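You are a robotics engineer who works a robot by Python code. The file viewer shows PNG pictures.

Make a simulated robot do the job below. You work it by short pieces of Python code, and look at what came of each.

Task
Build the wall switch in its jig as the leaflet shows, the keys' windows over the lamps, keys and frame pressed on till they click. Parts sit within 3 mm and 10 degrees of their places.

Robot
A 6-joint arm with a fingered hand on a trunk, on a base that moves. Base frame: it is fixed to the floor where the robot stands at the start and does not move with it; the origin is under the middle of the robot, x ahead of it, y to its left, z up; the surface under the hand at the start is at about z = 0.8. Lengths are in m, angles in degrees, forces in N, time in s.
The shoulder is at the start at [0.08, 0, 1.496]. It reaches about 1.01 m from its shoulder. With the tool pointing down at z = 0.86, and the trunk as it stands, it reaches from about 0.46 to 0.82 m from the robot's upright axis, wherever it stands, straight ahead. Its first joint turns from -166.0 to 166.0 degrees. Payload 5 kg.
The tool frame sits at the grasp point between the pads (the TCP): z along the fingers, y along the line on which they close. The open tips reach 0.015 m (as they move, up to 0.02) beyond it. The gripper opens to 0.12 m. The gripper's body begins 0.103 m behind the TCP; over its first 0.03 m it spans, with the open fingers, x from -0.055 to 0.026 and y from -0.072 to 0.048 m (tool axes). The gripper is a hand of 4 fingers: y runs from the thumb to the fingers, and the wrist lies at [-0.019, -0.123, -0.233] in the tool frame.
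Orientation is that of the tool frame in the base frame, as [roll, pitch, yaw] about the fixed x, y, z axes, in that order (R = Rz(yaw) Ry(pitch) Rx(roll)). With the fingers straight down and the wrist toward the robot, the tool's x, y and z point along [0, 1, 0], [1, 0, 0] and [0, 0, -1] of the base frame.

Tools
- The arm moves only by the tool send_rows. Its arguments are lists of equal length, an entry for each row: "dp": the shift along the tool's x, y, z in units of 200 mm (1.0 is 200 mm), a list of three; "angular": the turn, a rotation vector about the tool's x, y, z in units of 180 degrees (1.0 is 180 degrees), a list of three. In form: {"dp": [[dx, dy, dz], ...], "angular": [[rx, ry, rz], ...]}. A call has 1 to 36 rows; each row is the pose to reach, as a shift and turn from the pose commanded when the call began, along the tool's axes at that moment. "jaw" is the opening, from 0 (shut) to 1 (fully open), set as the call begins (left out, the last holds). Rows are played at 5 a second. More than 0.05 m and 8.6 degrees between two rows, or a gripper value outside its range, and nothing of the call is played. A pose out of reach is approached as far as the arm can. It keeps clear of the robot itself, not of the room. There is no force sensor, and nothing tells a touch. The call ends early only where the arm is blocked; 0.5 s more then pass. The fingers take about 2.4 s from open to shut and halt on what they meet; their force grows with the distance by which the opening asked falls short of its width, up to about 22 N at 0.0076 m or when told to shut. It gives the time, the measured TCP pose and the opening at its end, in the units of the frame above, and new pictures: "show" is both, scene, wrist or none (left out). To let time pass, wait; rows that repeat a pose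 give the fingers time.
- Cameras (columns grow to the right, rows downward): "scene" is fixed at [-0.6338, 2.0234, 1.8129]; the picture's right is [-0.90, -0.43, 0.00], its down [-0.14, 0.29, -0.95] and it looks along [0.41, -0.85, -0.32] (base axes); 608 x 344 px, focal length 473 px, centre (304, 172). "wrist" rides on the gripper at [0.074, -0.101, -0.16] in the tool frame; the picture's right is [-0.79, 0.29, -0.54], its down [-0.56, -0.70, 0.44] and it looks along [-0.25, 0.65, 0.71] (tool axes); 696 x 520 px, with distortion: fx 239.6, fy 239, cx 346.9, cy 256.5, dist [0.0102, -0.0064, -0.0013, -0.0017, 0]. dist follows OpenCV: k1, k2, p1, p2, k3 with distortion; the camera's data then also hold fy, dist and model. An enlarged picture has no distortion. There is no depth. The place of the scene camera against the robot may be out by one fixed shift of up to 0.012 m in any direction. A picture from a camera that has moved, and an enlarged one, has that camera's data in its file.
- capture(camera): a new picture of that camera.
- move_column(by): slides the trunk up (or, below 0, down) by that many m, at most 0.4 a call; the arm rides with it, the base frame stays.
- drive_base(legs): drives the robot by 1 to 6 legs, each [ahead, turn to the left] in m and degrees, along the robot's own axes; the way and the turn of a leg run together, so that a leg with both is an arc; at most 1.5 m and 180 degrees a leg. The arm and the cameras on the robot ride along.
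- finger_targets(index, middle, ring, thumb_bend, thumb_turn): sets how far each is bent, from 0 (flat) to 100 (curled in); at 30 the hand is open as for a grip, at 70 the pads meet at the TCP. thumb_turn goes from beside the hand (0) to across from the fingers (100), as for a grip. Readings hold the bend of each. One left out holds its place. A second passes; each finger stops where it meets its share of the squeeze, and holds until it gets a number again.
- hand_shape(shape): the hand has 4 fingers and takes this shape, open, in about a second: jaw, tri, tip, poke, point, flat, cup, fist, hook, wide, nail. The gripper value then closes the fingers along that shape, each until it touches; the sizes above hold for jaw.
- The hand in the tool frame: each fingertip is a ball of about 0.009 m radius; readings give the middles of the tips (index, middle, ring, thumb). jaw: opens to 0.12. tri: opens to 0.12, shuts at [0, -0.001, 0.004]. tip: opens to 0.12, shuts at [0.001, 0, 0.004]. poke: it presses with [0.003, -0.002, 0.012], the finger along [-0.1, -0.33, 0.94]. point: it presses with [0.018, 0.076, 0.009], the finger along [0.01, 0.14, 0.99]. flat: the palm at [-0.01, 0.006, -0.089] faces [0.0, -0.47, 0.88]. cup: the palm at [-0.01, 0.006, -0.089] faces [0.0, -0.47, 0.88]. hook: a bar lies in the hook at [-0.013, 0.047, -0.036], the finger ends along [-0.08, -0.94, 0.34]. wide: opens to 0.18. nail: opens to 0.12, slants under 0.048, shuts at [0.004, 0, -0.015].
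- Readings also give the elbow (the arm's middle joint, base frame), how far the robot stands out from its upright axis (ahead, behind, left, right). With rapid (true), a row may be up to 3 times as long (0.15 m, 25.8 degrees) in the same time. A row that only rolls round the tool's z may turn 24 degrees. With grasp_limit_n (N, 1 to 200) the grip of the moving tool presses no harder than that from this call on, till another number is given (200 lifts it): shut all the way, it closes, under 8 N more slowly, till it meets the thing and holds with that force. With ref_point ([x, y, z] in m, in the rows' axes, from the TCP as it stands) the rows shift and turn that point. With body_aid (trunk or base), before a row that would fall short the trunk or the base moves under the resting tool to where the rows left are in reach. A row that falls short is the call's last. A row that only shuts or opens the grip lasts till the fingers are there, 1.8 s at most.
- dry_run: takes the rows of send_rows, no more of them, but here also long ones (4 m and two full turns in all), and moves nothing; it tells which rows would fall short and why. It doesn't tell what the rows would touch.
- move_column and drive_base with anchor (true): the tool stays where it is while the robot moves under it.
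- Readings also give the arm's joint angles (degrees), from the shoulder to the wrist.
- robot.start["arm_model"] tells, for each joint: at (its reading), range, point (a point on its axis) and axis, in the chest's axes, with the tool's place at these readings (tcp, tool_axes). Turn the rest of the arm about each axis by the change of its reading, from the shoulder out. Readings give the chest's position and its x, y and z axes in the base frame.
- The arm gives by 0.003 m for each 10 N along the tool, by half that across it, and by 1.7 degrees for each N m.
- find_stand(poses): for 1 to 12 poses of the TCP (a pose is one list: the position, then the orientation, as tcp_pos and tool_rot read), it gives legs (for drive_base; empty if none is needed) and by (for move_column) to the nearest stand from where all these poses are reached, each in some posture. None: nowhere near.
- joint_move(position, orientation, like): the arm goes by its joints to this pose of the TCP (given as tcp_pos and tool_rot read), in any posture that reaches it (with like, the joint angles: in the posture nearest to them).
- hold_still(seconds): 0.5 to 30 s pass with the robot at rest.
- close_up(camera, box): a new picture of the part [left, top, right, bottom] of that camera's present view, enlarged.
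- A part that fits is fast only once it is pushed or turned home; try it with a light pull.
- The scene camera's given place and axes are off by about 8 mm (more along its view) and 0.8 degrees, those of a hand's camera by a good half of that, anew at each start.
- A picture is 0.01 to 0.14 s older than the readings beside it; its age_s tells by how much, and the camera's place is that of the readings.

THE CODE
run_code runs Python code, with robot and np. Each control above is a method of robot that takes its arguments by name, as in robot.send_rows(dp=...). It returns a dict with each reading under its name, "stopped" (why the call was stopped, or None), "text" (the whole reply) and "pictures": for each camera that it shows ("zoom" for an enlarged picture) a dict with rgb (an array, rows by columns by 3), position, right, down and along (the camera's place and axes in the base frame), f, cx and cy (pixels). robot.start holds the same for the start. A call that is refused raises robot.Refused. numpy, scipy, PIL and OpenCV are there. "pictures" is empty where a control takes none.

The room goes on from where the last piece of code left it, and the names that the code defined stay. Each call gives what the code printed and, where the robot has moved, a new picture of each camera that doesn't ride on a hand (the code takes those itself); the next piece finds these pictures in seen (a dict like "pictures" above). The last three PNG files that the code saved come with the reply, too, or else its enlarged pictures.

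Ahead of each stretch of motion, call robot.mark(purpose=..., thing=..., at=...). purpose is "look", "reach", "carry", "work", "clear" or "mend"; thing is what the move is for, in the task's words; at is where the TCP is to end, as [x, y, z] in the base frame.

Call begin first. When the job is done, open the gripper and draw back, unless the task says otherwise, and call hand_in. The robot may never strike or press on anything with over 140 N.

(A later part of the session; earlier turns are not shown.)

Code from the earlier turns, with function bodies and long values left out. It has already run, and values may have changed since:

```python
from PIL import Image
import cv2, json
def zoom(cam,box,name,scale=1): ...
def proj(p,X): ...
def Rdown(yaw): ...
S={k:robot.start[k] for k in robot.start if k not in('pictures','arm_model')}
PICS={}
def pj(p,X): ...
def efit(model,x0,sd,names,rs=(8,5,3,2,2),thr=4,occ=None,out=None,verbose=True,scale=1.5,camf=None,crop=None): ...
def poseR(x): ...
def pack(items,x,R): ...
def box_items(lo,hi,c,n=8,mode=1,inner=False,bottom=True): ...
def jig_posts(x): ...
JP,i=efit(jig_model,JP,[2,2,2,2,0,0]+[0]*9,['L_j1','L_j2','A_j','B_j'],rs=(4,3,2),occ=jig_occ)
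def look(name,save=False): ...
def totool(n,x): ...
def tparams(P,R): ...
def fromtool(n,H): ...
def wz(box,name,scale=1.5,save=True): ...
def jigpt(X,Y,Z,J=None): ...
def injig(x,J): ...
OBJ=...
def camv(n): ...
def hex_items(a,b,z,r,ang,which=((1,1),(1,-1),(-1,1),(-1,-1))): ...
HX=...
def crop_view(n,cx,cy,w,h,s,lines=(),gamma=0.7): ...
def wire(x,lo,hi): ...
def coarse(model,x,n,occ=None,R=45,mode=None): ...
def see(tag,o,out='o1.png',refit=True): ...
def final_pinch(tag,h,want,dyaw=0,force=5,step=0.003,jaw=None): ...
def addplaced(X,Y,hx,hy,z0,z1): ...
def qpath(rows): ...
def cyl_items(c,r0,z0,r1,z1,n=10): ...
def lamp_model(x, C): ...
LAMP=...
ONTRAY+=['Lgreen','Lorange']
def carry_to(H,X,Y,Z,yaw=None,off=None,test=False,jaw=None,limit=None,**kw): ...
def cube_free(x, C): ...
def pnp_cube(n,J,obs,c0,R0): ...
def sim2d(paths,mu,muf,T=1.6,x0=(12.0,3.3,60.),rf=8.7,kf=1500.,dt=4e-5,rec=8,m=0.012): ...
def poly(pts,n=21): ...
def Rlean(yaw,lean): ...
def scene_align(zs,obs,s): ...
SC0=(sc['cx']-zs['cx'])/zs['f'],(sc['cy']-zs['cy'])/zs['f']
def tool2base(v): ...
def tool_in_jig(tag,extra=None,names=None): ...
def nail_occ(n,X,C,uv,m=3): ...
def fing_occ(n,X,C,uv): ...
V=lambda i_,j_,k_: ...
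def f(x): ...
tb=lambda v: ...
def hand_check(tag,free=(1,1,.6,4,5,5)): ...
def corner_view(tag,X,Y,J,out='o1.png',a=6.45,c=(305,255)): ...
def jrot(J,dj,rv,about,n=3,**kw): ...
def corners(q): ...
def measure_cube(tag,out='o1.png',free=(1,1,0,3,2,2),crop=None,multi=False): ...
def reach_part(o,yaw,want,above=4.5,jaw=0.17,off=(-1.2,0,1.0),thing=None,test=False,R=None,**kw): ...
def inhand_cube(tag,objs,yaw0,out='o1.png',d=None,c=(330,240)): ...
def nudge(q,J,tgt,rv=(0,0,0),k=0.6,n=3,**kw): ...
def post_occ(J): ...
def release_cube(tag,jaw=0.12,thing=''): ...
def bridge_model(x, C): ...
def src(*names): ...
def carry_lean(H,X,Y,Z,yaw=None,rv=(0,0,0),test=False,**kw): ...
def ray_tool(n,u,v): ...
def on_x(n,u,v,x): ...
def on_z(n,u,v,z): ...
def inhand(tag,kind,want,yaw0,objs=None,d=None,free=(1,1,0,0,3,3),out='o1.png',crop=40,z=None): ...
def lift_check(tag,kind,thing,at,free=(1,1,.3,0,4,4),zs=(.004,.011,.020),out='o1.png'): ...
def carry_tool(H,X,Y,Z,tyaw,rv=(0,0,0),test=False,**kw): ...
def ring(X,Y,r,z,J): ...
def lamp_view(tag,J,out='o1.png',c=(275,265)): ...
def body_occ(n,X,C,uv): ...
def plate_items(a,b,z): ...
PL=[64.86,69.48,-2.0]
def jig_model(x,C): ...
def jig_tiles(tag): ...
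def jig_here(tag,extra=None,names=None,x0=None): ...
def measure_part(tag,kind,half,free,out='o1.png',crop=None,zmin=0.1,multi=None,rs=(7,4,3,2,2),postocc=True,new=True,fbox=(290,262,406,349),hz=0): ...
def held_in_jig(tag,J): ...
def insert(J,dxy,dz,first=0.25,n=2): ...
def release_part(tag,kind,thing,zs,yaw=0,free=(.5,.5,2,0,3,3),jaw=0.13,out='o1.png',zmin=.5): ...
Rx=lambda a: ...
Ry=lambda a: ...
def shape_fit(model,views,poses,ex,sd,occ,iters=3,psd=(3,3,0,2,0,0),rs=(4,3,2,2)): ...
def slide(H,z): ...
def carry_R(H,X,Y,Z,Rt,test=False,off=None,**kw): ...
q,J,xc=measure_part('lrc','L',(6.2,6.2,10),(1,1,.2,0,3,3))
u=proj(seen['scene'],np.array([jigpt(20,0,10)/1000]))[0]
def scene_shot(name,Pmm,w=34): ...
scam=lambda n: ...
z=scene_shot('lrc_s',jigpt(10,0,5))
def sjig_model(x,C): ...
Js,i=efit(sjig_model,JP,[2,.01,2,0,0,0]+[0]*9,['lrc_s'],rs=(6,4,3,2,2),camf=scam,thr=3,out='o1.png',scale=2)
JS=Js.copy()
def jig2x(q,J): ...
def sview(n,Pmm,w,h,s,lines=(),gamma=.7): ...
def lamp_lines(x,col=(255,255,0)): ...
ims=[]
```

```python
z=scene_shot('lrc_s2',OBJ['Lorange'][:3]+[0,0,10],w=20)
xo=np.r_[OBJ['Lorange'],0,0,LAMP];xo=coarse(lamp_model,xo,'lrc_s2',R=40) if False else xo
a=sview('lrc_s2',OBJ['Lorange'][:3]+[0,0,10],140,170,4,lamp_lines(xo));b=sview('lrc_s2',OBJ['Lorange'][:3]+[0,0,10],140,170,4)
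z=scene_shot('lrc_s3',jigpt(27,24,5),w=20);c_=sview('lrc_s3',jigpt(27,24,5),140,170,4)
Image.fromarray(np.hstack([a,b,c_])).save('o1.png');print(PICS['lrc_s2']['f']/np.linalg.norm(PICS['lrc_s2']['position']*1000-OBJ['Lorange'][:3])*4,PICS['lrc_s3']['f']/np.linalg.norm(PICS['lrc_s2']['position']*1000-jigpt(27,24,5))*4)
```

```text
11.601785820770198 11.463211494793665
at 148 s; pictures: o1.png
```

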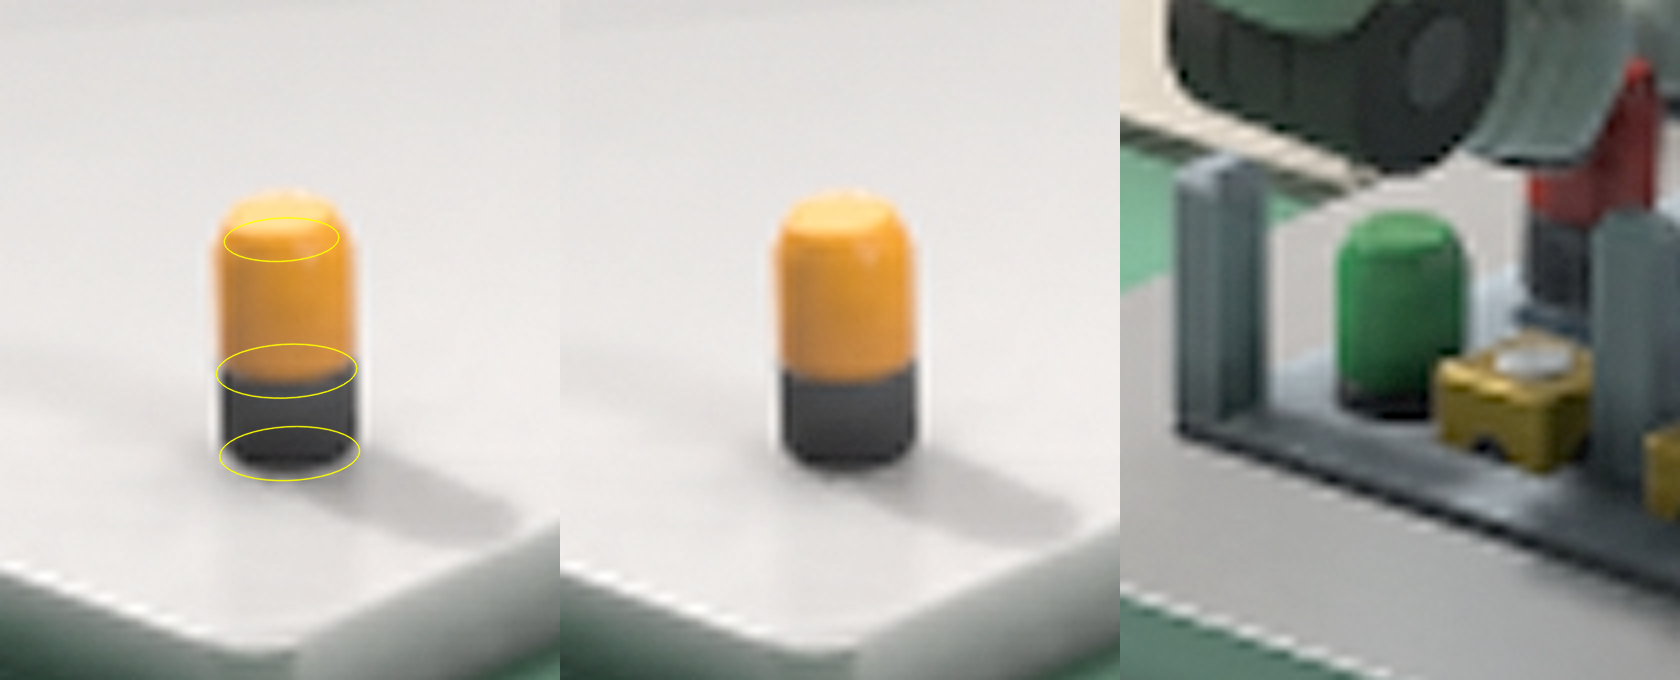

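```python
H=slide(totool('lrc_f',xc),9.85)
r=jrot(J,[0.45,0.5,-1.2],(0,0,0),H[0],n=1)
q,J,xc=measure_part('lrd','L',(6.2,6.2,10),(1,1,.2,0,2,2),out=None,zmin=-3);lamp_view('lrd',J);print(held_in_jig('lrd',J).round(2))
```

```text
actual [ 0.4369 -0.1942  0.8281] yaw -111.43 tilt [0.82 1.93] | off cmd mm [-1.56  0.47  1.12] [-0.4   0.09  0.26] gap 0.0016
part inl 0.86 n 50, jig inl 0.76 n 274 in hand [ 4.28 -3.46  9.86] [0.0054, 0.0096, -0.0134] [0.0033, -0.0138, -0.0161] 
PART IN JIG [ 26.78   0.9    0.65 -18.89   2.89  -1.61] up(deg) [-2.5 -2.2] sd [0.11 0.09 0.2  0.   0.45 0.29] jig sd [0.03 0.01 0.05] tool seen - cmd [-2.14  0.49  0.88]
[ 26.71   0.87   0.65 -18.89   2.49  -1.46]
at 149 s; pictures: scene, o1.png
```

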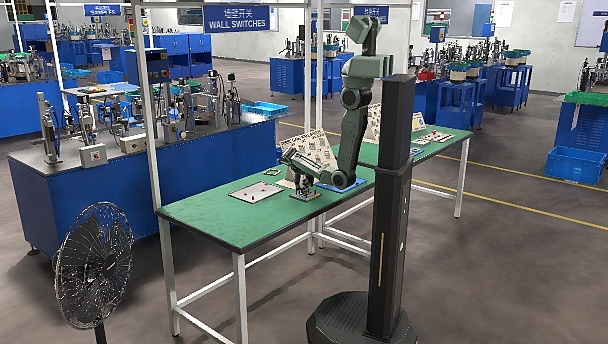

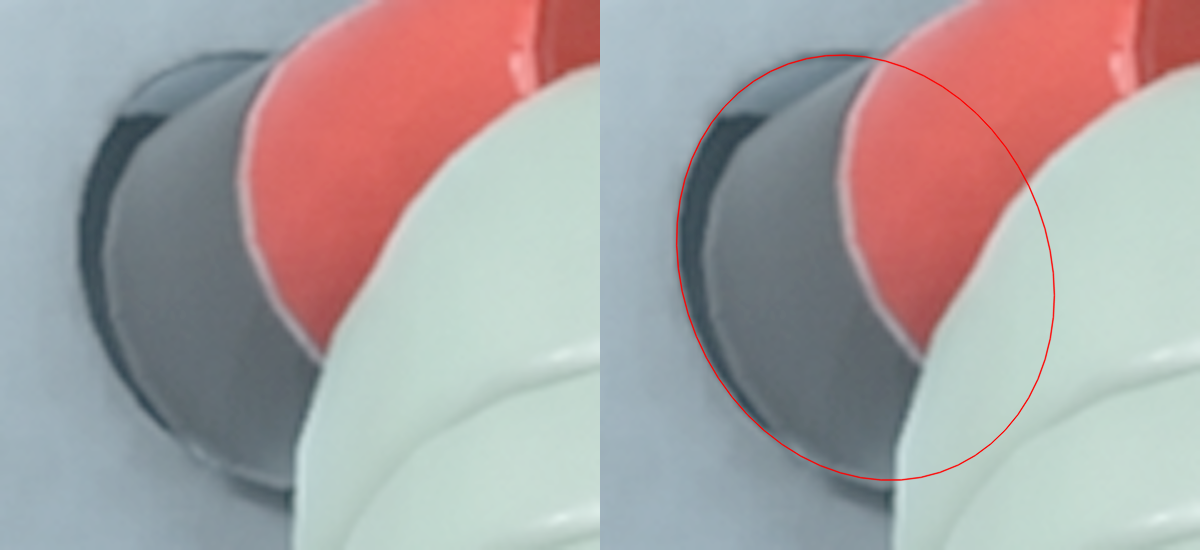

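```python
r=jrot(J,[0.2,-0.8,-0.1],(0,0,0),H[0],n=1)
q,J,xc=measure_part('lre','L',(6.2,6.2,10),(1,1,.2,0,2,2),out=None,zmin=-3);lamp_view('lre',J);print(held_in_jig('lre',J).round(2))
```

```text
actual [ 0.437  -0.1942  0.8283] yaw -111.44 tilt [0.85 1.94] | off cmd mm [-1.49  1.23  1.37] [-0.39  0.07  0.26] gap 0.0016
part inl 0.80 n 50, jig inl 0.77 n 273 in hand [ 4.35 -3.78  9.86] [0.0054, 0.0096, -0.0134] [0.0033, -0.0138, -0.0161] 
PART IN JIG [ 27.08   1.19   0.63 -18.89   4.5   -1.75] up(deg) [-3.1 -3.7] sd [0.13 0.11 0.2  0.   0.61 0.34] jig sd [0.03 0.01 0.05] tool seen - cmd [-1.95  1.25  0.95]
[ 26.9    0.86   0.63 -18.9    2.53  -1.48]
at 149 s; pictures: scene, o1.png
```

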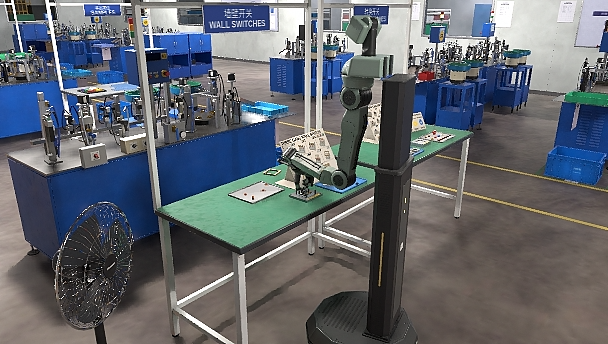

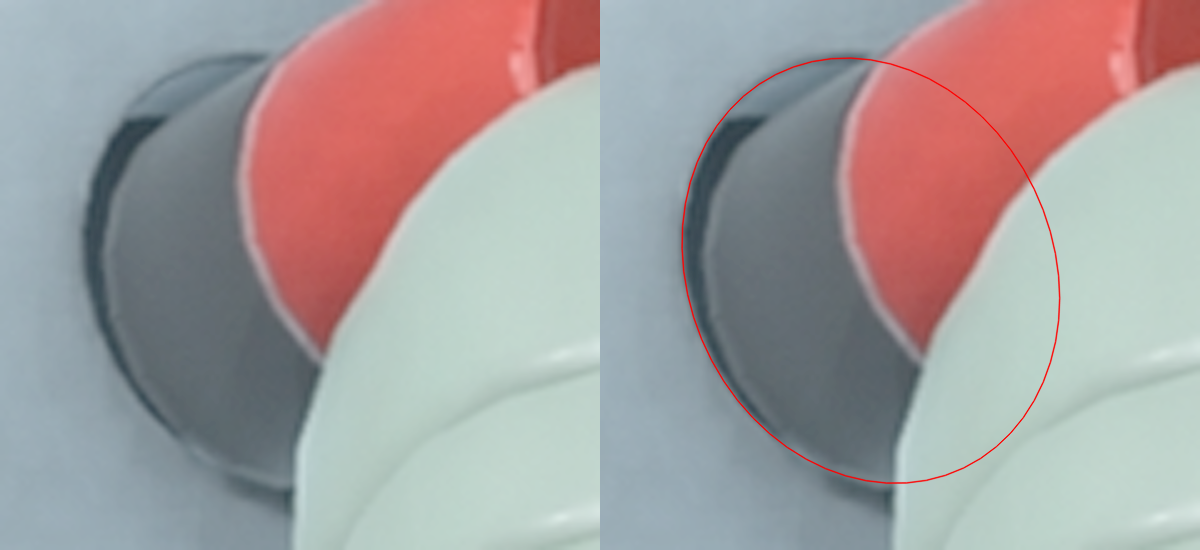

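```python
r=jrot(J,[0.05,-0.45,0],(0,0,0),H[0],n=2)
q,J,xc=measure_part('lrf','L',(6.2,6.2,10),(1,1,.2,0,1,1),out=None,zmin=-3);lamp_view('lrf',J);print(held_in_jig('lrf',J).round(2))
```

```text
actual [ 0.4368 -0.1949  0.8296] yaw -111.40 tilt [0.91 2.02] | off cmd mm [-1.6   1.05  2.66] [-0.31  0.    0.29] gap 0.0016
part inl 0.90 n 49, jig inl 0.82 n 269 in hand [ 4.27 -3.46  9.86] [0.0054, 0.0096, -0.0134] [0.0033, -0.0138, -0.0161] 
PART IN JIG [ 26.98  -0.6    1.63 -18.93   2.82  -1.27] up(deg) [-2.1 -2.3] sd [0.11 0.09 0.2  0.   0.42 0.33] jig sd [0.03 0.01 0.05] tool seen - cmd [-2.19  0.23  1.98]
[ 26.93  -0.63   1.64 -18.93   2.48  -1.18]
at 150 s; pictures: scene, o1.png
```

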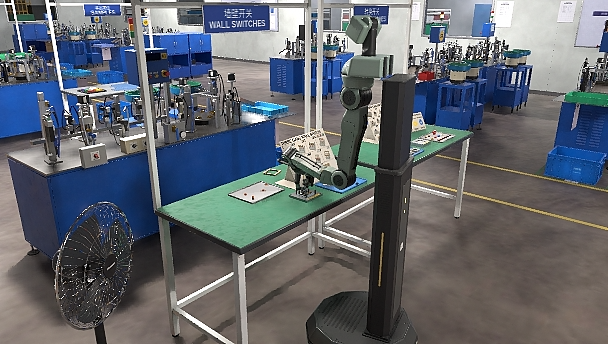

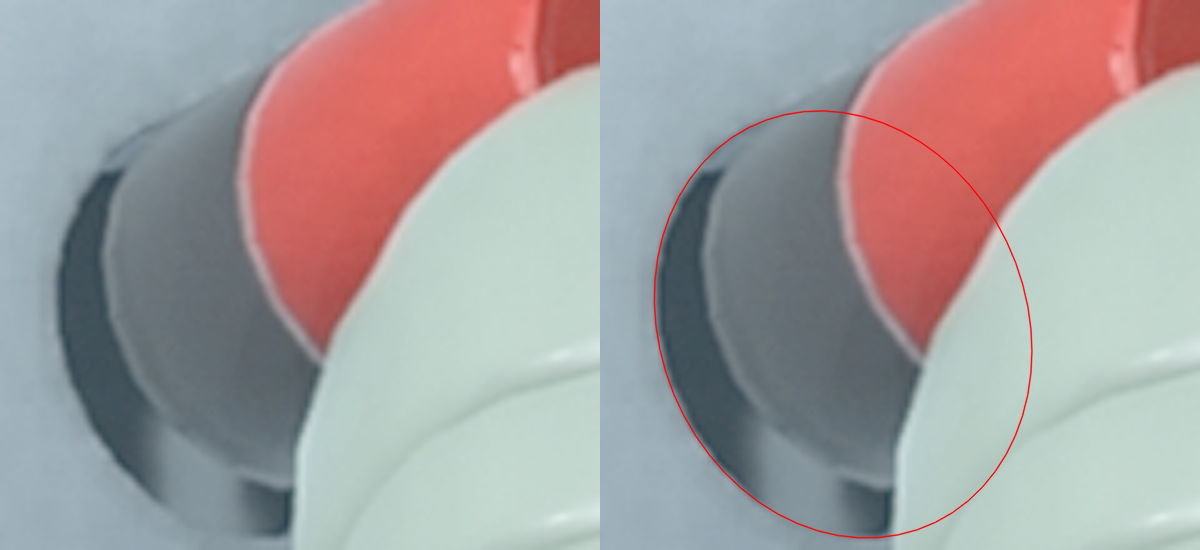

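```python
r=insert(J,(0.0,0.45),3.3,first=.2,n=3)
q,J,xc=measure_part('lrg','L',(6.2,6.2,10),(1,1,.2,0,1,1),out=None,zmin=.3);lamp_view('lrg',J);print(held_in_jig('lrg',J).round(2))
```

```text
actual [ 0.4367 -0.1941  0.8256] yaw -111.41 tilt [0.79 2.04] | off cmd mm [-1.87  1.37  1.96] [-0.29  0.12  0.29] gap 0.0016
part inl 0.93 n 29, jig inl 0.81 n 264 in hand [ 4.25 -3.46  9.86] [0.0054, 0.0096, -0.0134] [0.0033, -0.0138, -0.0161] 
PART IN JIG [ 26.6    0.01  -2.02 -18.92   2.75  -1.2 ] up(deg) [-2.  -2.2] sd [0.19 0.17 0.2  0.   0.92 0.6 ] jig sd [0.03 0.01 0.05] tool seen - cmd [-2.5   0.48  1.64]
[ 26.56  -0.02  -2.01 -18.92   2.45  -1.17]
at 151 s; pictures: scene, o1.png
```

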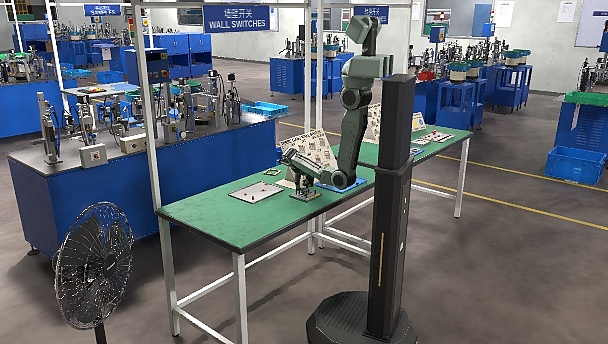

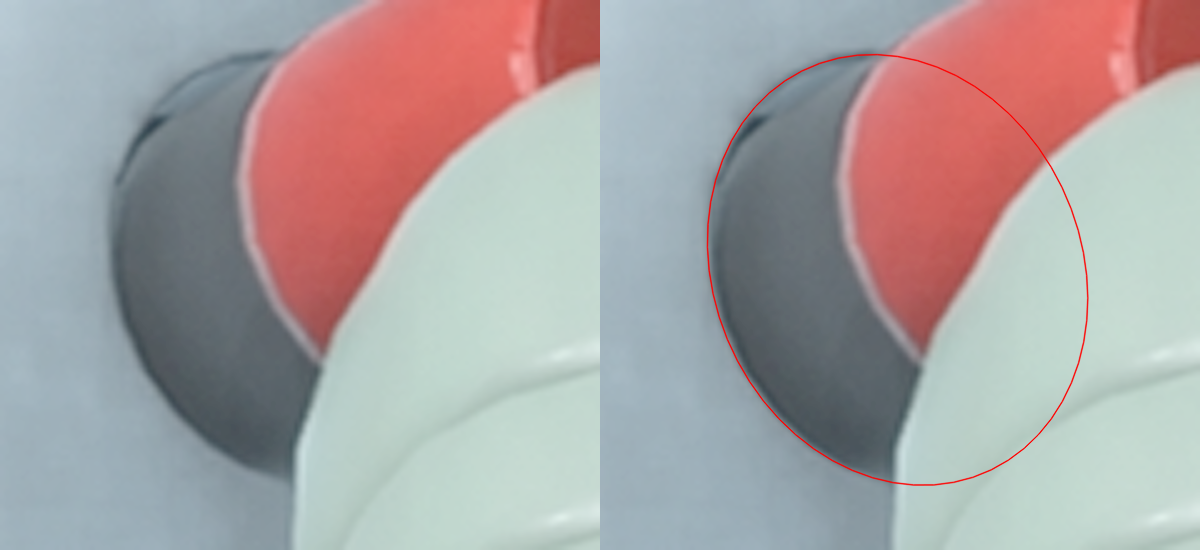

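```python
q=release_part('lrh','L','red lamp',(-5.5,-3.5,-2))
z=scene_shot('lrh_s',jigpt(20,0,5),w=24);Image.fromarray(sview('lrh_s',jigpt(20,0,8),260,170,4)).save('o2.png')
```

```text
actual [ 0.4366 -0.1941  0.8256] yaw -111.42 tilt [0.81 2.03] | off cmd mm [-1.92  1.37  2.03] [-0.3   0.1   0.28] gap 0.0167
seated: [26.88  0.21 -5.34 -0.    1.02 -1.97] n 43 inl 1.00 jig inl 0.85
at 152 s; pictures: scene, o1.png, o2.png
```

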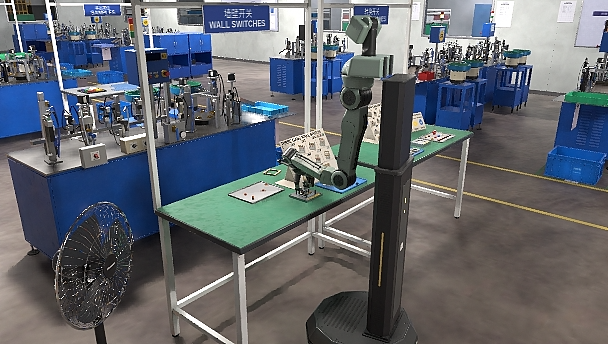

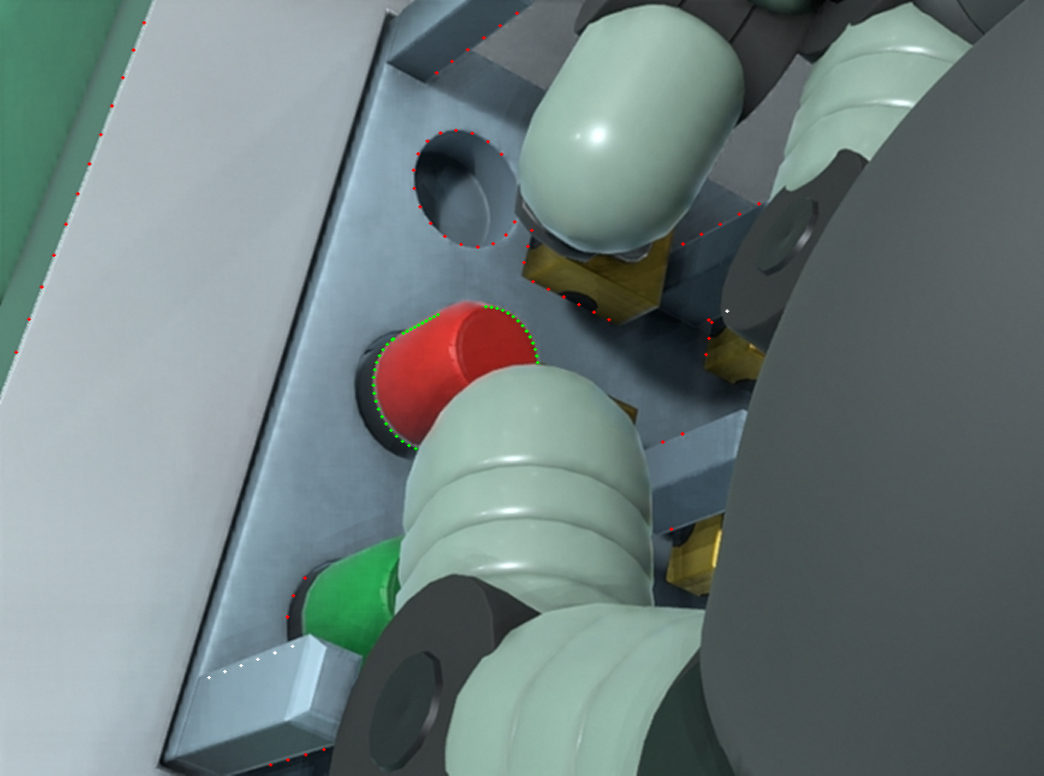

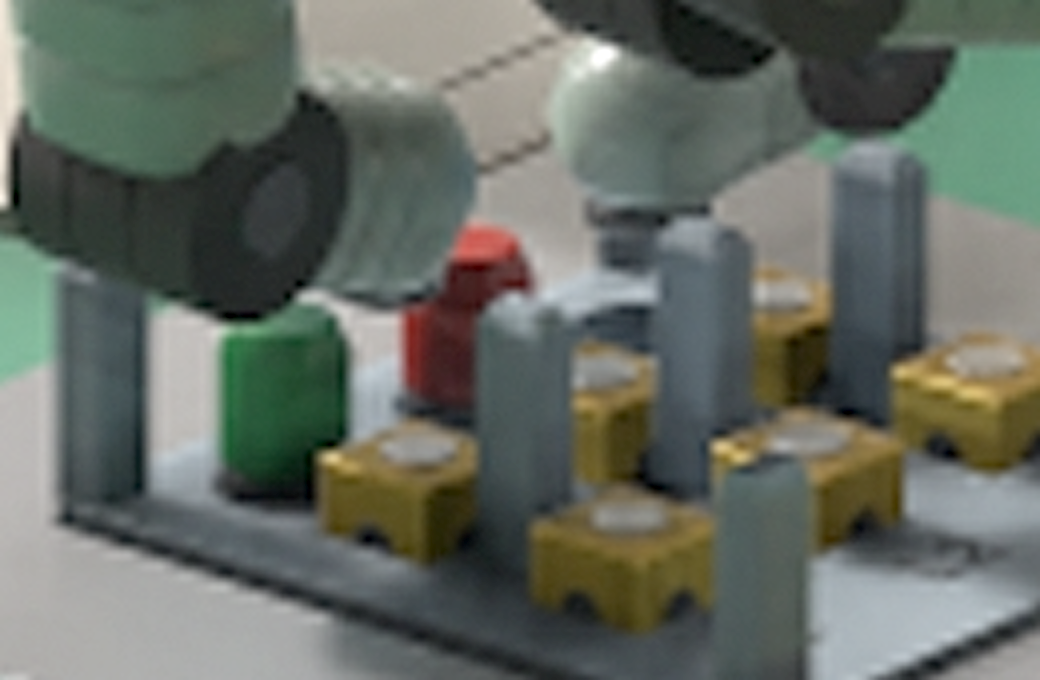

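```python
addplaced(26.96,0,5.2,5.2,0,14.5)
WL=np.array([3.7,-3.4,8.7])
r=reach_part('Lorange',-80,WL,above=6,jaw=0.13,thing='orange lamp',up=0.024,zt=(.856,.85),off=(-0.8,0.6,0.7),vyaw=-93)
h=see('loa','Lorange')
```

```text
actual [ 0.6479 -0.013   0.8216] yaw -79.97 tilt [ 0.13 -0.03] | off cmd mm [-0.87  1.11  0.89] [-0.03 -0.13  0.04] gap 0.0171
localize [('B1', [-0.3, 0.68]), ('B2', [-0.23, 1.85]), ('B3', [-0.07, 2.38])] d [0.27 0.34 1.43] sd [0.09 0.27 0.19] res [-0.14  0.21  0.27 -0.19 -0.13 -0.01] seen-cmd [-0.61  1.45  2.32]
Lorange n 63 inl 0.90 moved [-0.5  -0.16  0.   -0.  ]
part in tool [ 2.81 -2.54 16.32] yaw diff 80.0 fing [0.0042, 0.0188, -0.0145] [0.0029, -0.0182, -0.0171]
at 155 s; pictures: scene, o1.png
```

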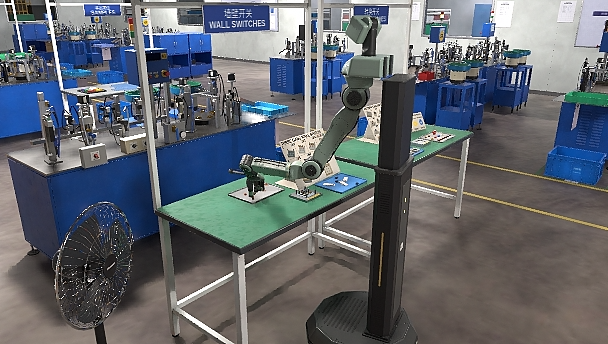

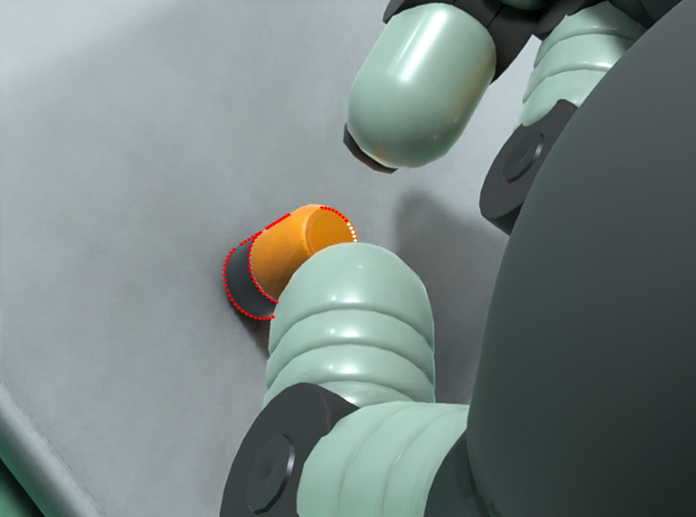

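```python
h2=slide((h,None),15.4)[0]
final_pinch('loa',h2,WL,force=4)
ONTRAY.remove('Lorange')
H=inhand('lob','L',WL,0,objs=['B1','B2'])
```

```text
part in tool [ 3.17 -3.06 15.4 ] want [ 3.7 -3.4  8.7]
down: tcp-cmd [-1.9 -0.4 -0.4] [0.0042, 0.0188, -0.0145] [0.0029, -0.0182, -0.0171]
pinched 0.0055 [0.0045, 0.0116, -0.0144] [0.0028, -0.0146, -0.0171]
actual [ 0.6475 -0.0131  0.8146] yaw -79.97 tilt [ 0.09 -0.13] | off cmd mm [-0.83  1.45  0.54] [-0.13 -0.09  0.03] gap 0.0055
localize [('B1', [-0.3, 2.17]), ('B2', [-0.02, 3.14])] d [ 0.22 -1.15  1.28] sd [0.11 0.36 0.29] res [-0.09  0.12  0.09 -0.12] seen-cmd [-0.61  0.31  1.82]
fit [651.11 -10.24 805.46   0.    -0.34  -0.44   5.95   7.62   5.97  16.     4.86  19.74] n 54/55 inl 0.91 med 0.26 sd [0.05 0.06 0.   0.   0.37 0.32 0.   0.   0.   0.   0.   0.  ]
H [ 4.08 -2.18  9.12] yaw in hand 80.0 up in tool [-0.3 -0.3]
at 157 s; pictures: scene, o1.png
```

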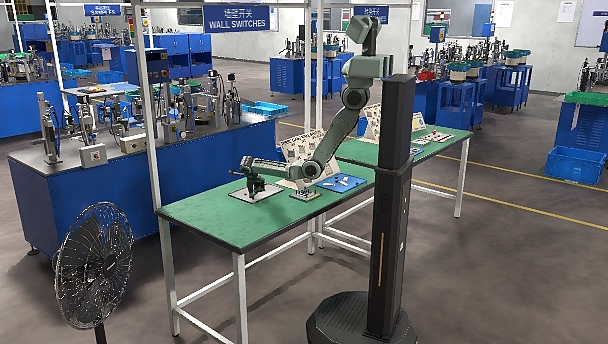

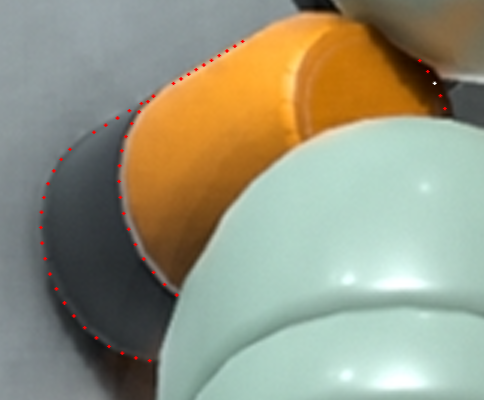

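```python
H=slide(H,8.2);TGT=np.array([26.964,-23.92]);print(H[0])
H=lift_check('loc','L','orange lamp',(jigpt(*TGT,6)/1000))
carry_R(H,*TGT,3.5,Rdown(-119),up=0,zt=(.845,.856),vyaw=-95,via=(.55,-.11,.853),test=True)
```

```text
[ 4.4491 -2.7145  8.2   ]
actual [ 0.6475 -0.015   0.8353] yaw -79.90 tilt [ 0.19 -0.05] | off cmd mm [-0.82 -0.48  1.28] [-0.05 -0.19  0.1 ] gap 0.003
fit [651.91 -10.76 827.12   0.07   0.2   -0.76   5.95   7.62   5.97  16.     4.86  19.74] n 51/51 inl 0.94 med 0.16 sd [0.08 0.18 0.29 0.   0.41 0.27 0.   0.   0.   0.   0.   0.  ]
[ 5.09 -3.41  8.21] up in tool [-0.6  0.1] [0.0058, 0.0097, -0.0135] [0.0031, -0.0142, -0.0153] 0.003
[[   0.632   -0.029    0.843  -82.449   -9.866   21.172   78.796  -37.541  -99.331   85.788    0.   ]
 [   0.602   -0.059    0.849  -87.06    -7.261   17.687   85.001  -37.957 -102.686   85.676    0.   ]
 [   0.572   -0.089    0.852  -91.71    -4.154   14.408   90.212  -38.325 -105.131   85.661    0.   ]
 [   0.541   -0.118    0.853  -96.769   -0.742   11.458   94.575  -38.656 -107.226   86.04     0.   ]
 [   0.509   -0.147    0.855 -102.817    2.978    8.968   98.115  -38.962 -109.443   87.179    0.   ]
 [   0.477   -0.175    0.856 -108.866    7.156    6.728  101.142  -39.196 -111.178   88.126    0.   ]
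 [   0.445   -0.204    0.856 -115.445   11.894    5.049  103.227  -39.326 -112.6     89.309    0.   ]
 [   0.431   -0.217    0.855 -119.1     14.228    4.647  103.558  -39.31  -113.34    90.412    0.   ]
 [   0.431   -0.217    0.848 -119.1     14.228    4.468  102.644  -39.018 -112.492   91.162    0.   ]
 [   0.431   -0.217    0.839 -119.1     14.228    4.245  101.336  -38.631 -111.299   92.196    0.   ]
 [   0.431   -0.217    0.832 -119.1     14.229    4.107  100.379  -38.372 -110.443   92.925    0.   ]
 [   0.431   -0.217    0.829 -119.1     14.229    4.052   99.952  -38.261 -110.065   93.244    0.   ]
 [   0.431   -0.217    0.828 -119.1     14.229    4.033   99.796  -38.222 -109.927   93.359    0.   ]]
every row is in reach
fingertips at the last pose, as now bent (base frame): [[0.431, -0.227, 0.843], [0.422, -0.207, 0.894], [0.404, -0.194, 0.903], [0.44, -0.205, 0.845]]
at 158 s; pictures: scene, o1.png
```

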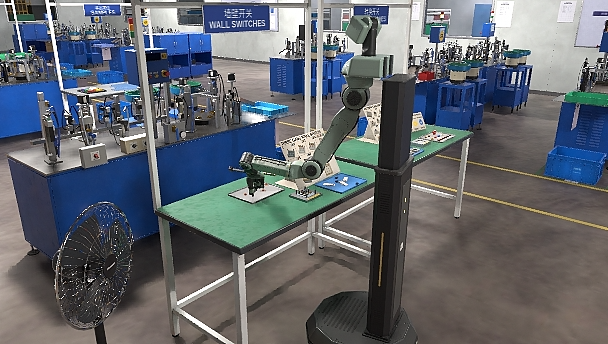

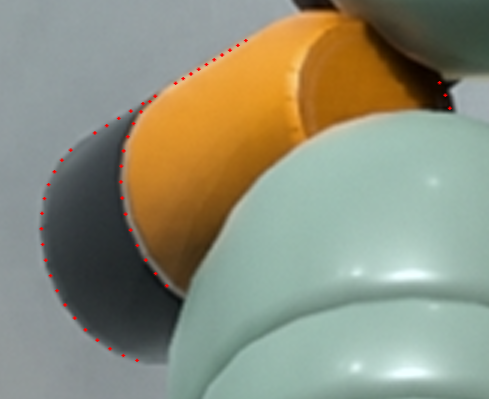

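```python
look('lod');wz([290,262,406,349],'lod_f',save=False)
x,i=efit(lamp_model,np.r_[fromtool('lod_f',H),LAMP],[1,1,.01,0,4,4]+[0]*6,['lod_f'],occ=fing_occ,rs=(4,3,2,2));print(totool('lod_f',x)[0])
z=scene_shot('lod_s',S['tcp_pos']*np.array(1000.),w=20)
Image.fromarray(np.hstack([crop_view('lod_f',320,230,190,170,4),sview('lod_s',np.array(S['tcp_pos'])*1000+[0,0,5],190,170,4)])).save('o1.png')
```

```text
actual [ 0.6475 -0.015   0.8353] yaw -79.90 tilt [ 0.19 -0.05] | off cmd mm [-0.82 -0.48  1.28] [-0.05 -0.19  0.1 ] gap 0.003
fit [651.91 -10.76 827.12   0.07   0.21  -0.79   5.95   7.62   5.97  16.     4.86  19.74] n 51/51 inl 0.94 med 0.15 sd [0.04 0.06 0.01 0.   0.4  0.28 0.   0.   0.   0.   0.   0.  ]
[ 5.093  -3.4107  8.2079]
at 158 s; pictures: o1.png
```

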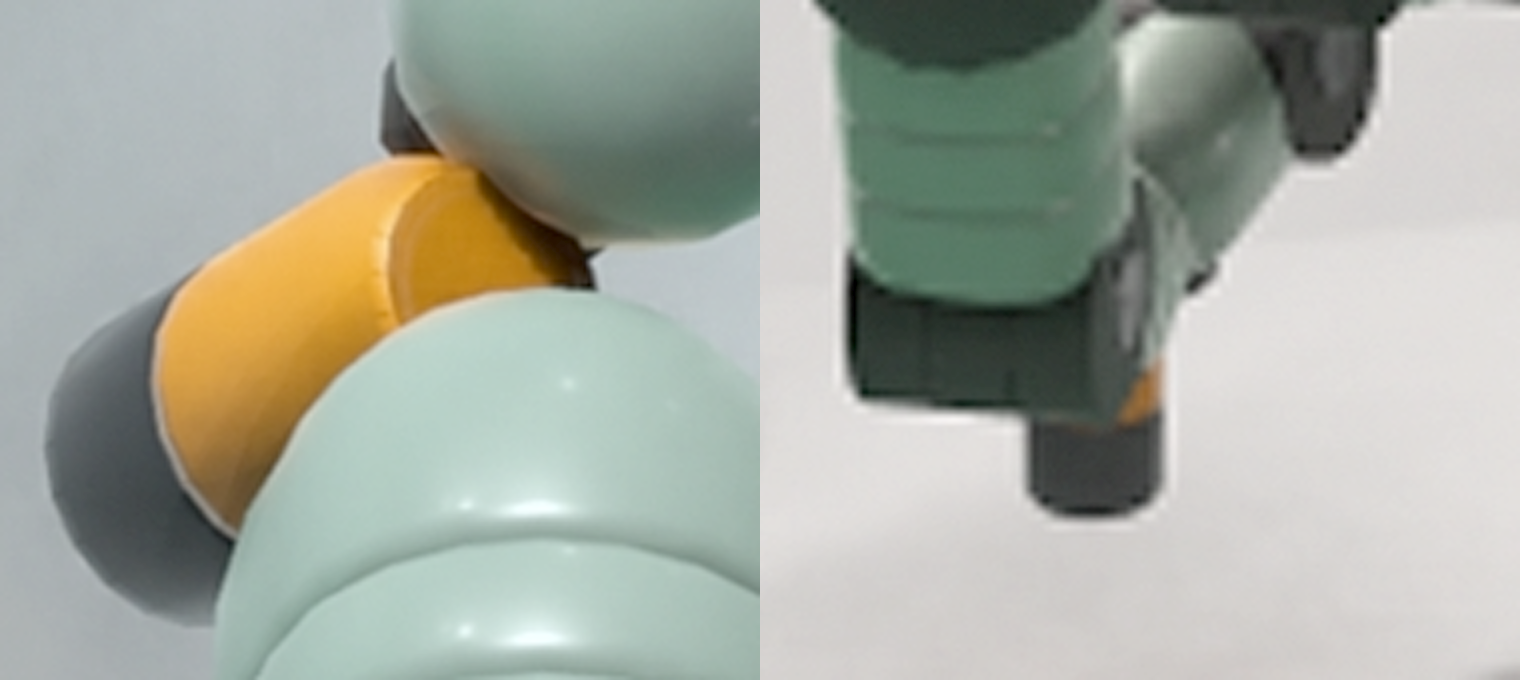

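```python
H=slide(H,9.2);OFF_J=np.array([-2.0,0.3,1.3]);MEAN_OFF=OFF_J.copy()
r=carry_R(H,*TGT,3.2,Rdown(-119),up=0,zt=(.845,.856),vyaw=-95,via=(.55,-.11,.853),tail=(.25,.6,.85,.96,1,1))
q,J,xc=measure_part('loe','L',(6.2,6.2,10),(1,1,.2,0,3,3),out='o2.png')
z=scene_shot('loe_s',jigpt(20,0,5),w=24)
def lamp_lines(x,col=(255,255,0)):
    R=poseR(x);t=np.linspace(0,2*np.pi,40)
    return [((np.c_[r*np.cos(t),r*np.sin(t),np.full(40,z)]@R.T+x[:3])/1000,col) for r,z in((5.95,0.5),(5.97,7.62+1.1))]
ims=[]
for dz in(-1,0,1):
    Hh=slide(totool('loe_f',xc),9.2+dz);qq=injig(np.r_[fromtool('loe_f',Hh),0],J);print(qq.round(2))
    ims.append(sview('loe_s',jigpt(27,-12,8,JS),100,100,5,lamp_lines(jig2x(qq,JS))))
Image.fromarray(np.hstack(ims)).save('o1.png')
```

```text
actual [ 0.4305 -0.2166  0.8294] yaw -118.87 tilt [ 0.13 -0.15] | off cmd mm [-1.71  0.11  0.73] [-0.15 -0.13  0.24] gap 0.0029
part inl 0.88 n 51, jig inl 0.80 n 263 in hand [ 5.05 -2.97  9.19] [0.0058, 0.0097, -0.0135] [0.0031, -0.0142, -0.0153] 
PART IN JIG [ 27.3  -24.7    3.11 -24.34   1.5   -1.29] up(deg) [-1.8 -0.8] sd [0.13 0.09 0.2  0.   0.46 0.29] jig sd [0.02 0.01 0.04] tool seen - cmd [-2.3  -0.5   1.17]
[ 27.81 -24.24   4.1  -24.34   1.5   -1.29]
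[ 27.29 -24.71   3.1  -24.34   1.5   -1.29]
[ 26.78 -25.17   2.1  -24.34   1.5   -1.29]
at 161 s; pictures: scene, o2.png, o1.png
```

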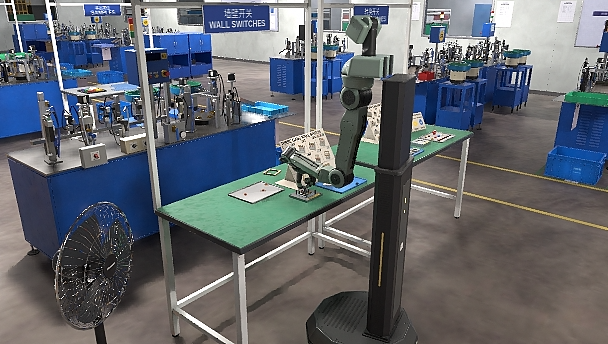

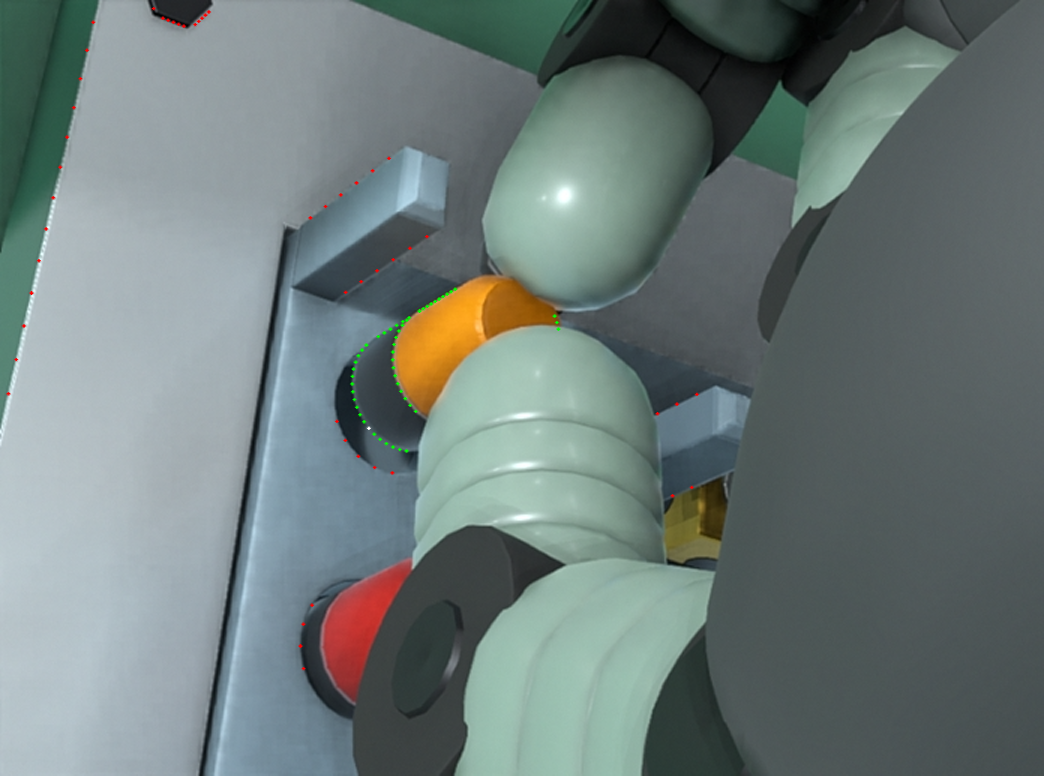

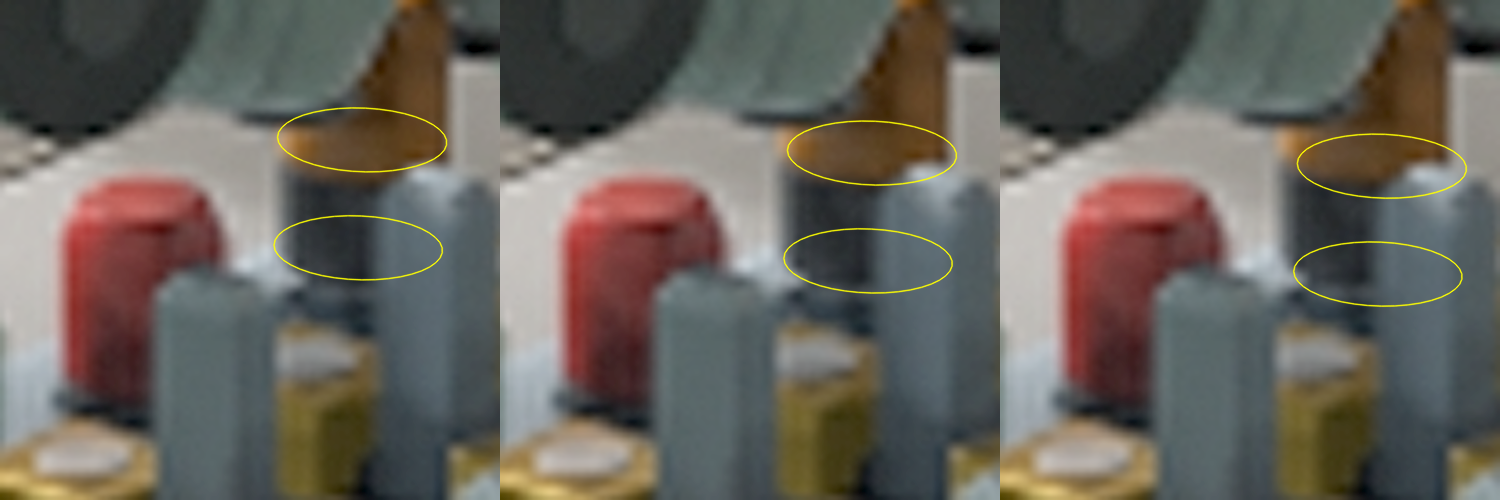

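```python
H=totool('loe_f',xc)
r=jrot(J,[-0.35,0.15,-2.2],(0,0,0),H[0],n=3)
q,J,xc=measure_part('lof','L',(6.2,6.2,10),(1,1,.2,0,1,1),out=None,zmin=-3);lamp_view('lof',J);print(held_in_jig('lof',J).round(2))
```

```text
actual [ 0.4307 -0.2146  0.827 ] yaw -118.87 tilt [ 0.07 -0.22] | off cmd mm [-1.28  1.91  0.51] [-0.22 -0.07  0.23] gap 0.0026
part inl 0.72 n 46, jig inl 0.83 n 239 in hand [ 5.64 -3.88  9.19] [0.0046, 0.0112, -0.0142] [0.0031, -0.0142, -0.0153] 
PART IN JIG [ 27.63 -23.15   0.71 -24.33   2.23  -1.57] up(deg) [-2.3 -1.4] sd [0.13 0.09 0.2  0.   0.51 0.41] jig sd [0.03 0.01 0.06] tool seen - cmd [-2.18  0.17  1.01]
[ 26.83 -23.88   0.72 -24.33   1.33  -0.94]
at 162 s; pictures: scene, o1.png
```

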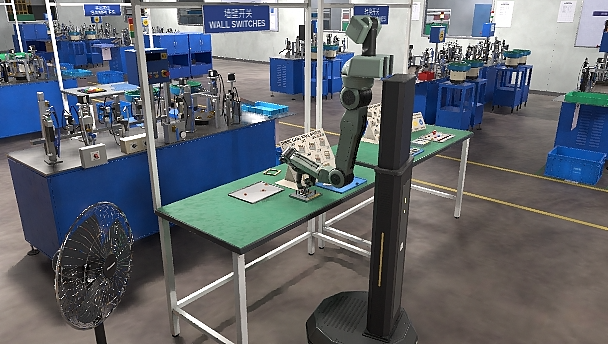

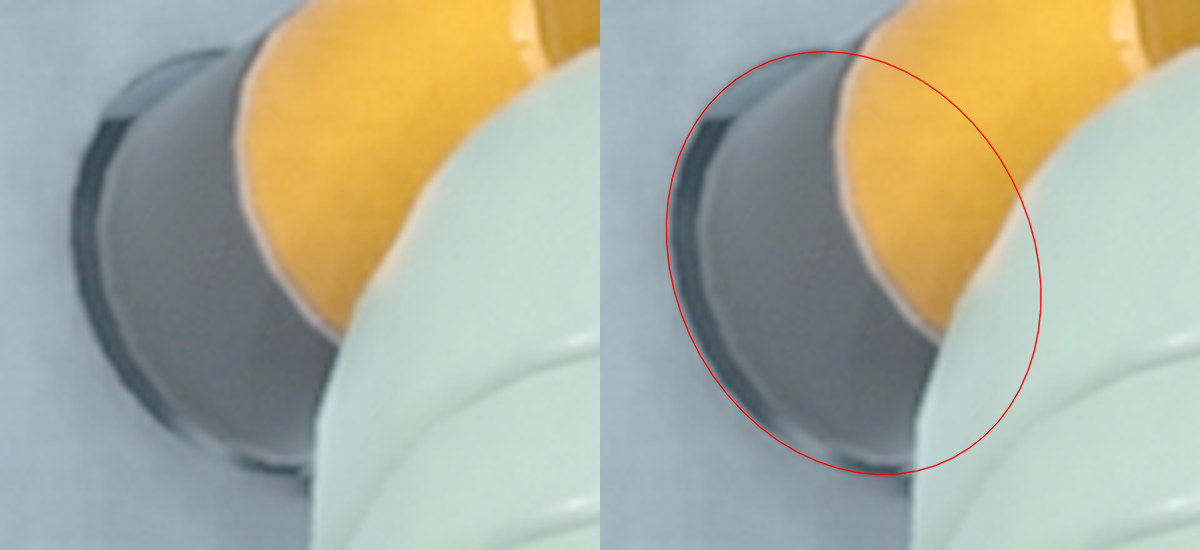

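```python
r=insert(J,(0.1,0.0),3.0,first=.6,n=2)
q,J,xc=measure_part('log','L',(6.2,6.2,10),(1,1,.2,0,1,1),out=None,zmin=.3);lamp_view('log',J);print(held_in_jig('log',J).round(2))
```

```text
actual [ 0.4303 -0.2162  0.8257] yaw -118.95 tilt [-0.02 -0.09] | off cmd mm [-1.71  0.32  2.28] [-0.09  0.02  0.15] gap 0.0025
part inl 0.91 n 32, jig inl 0.79 n 237 in hand [ 4.75 -3.09  9.17] [0.0046, 0.0112, -0.0142] [0.0027, -0.0134, -0.0168] 
PART IN JIG [ 26.67 -23.89  -1.22 -24.35   1.79   0.3 ] up(deg) [-0.5 -1.8] sd [0.2  0.15 0.2  0.   0.86 0.57] jig sd [0.03 0.01 0.05] tool seen - cmd [-2.24 -0.02  2.05]
[ 26.93 -24.08  -1.23 -24.35   1.4   -1.02]
at 163 s; pictures: scene, o1.png
```

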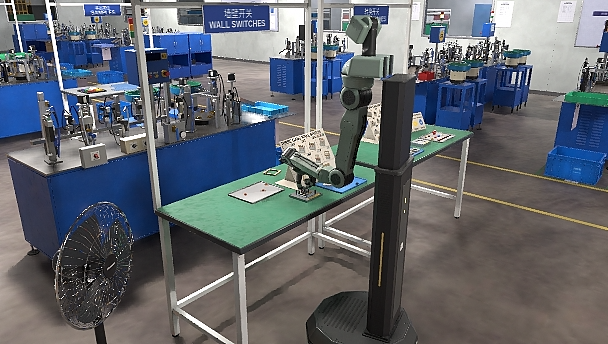

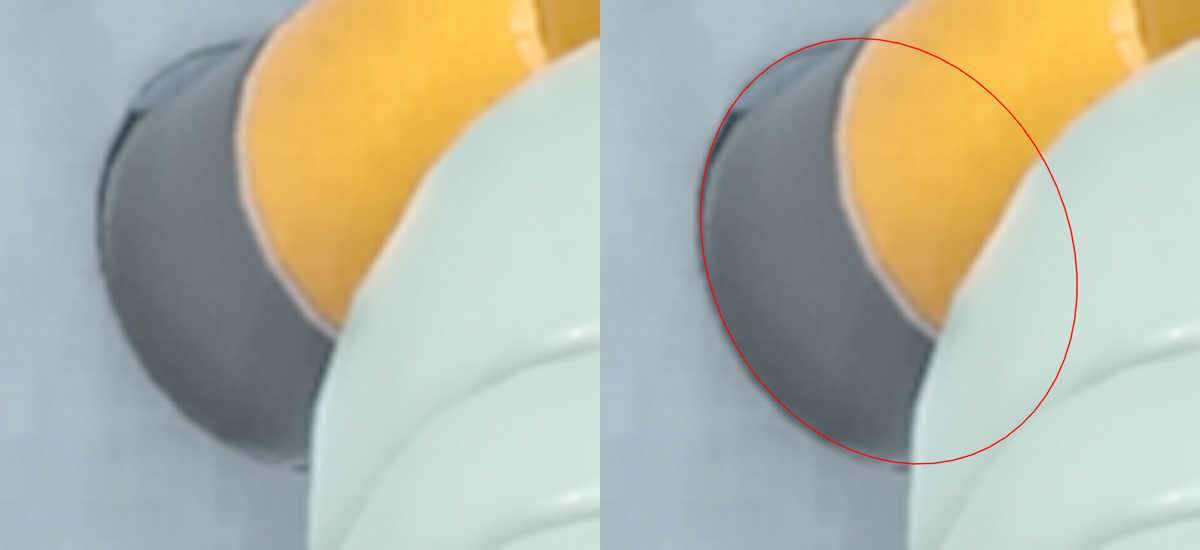

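```python
q=release_part('loh','L','orange lamp',(-5.5,-3.5,-1.5))
z=scene_shot('loh_s',jigpt(20,0,5),w=24);Image.fromarray(sview('loh_s',jigpt(20,0,8),260,170,4)).save('o2.png')
```

```text
actual [ 0.4304 -0.216   0.8258] yaw -118.94 tilt [-0.02 -0.08] | off cmd mm [-1.6   0.47  2.36] [-0.08  0.02  0.16] gap 0.0163
seated: [ 27.33 -23.62  -5.05   0.     2.24  -1.58] n 46 inl 1.00 jig inl 0.82
at 164 s; pictures: scene, o1.png, o2.png
```

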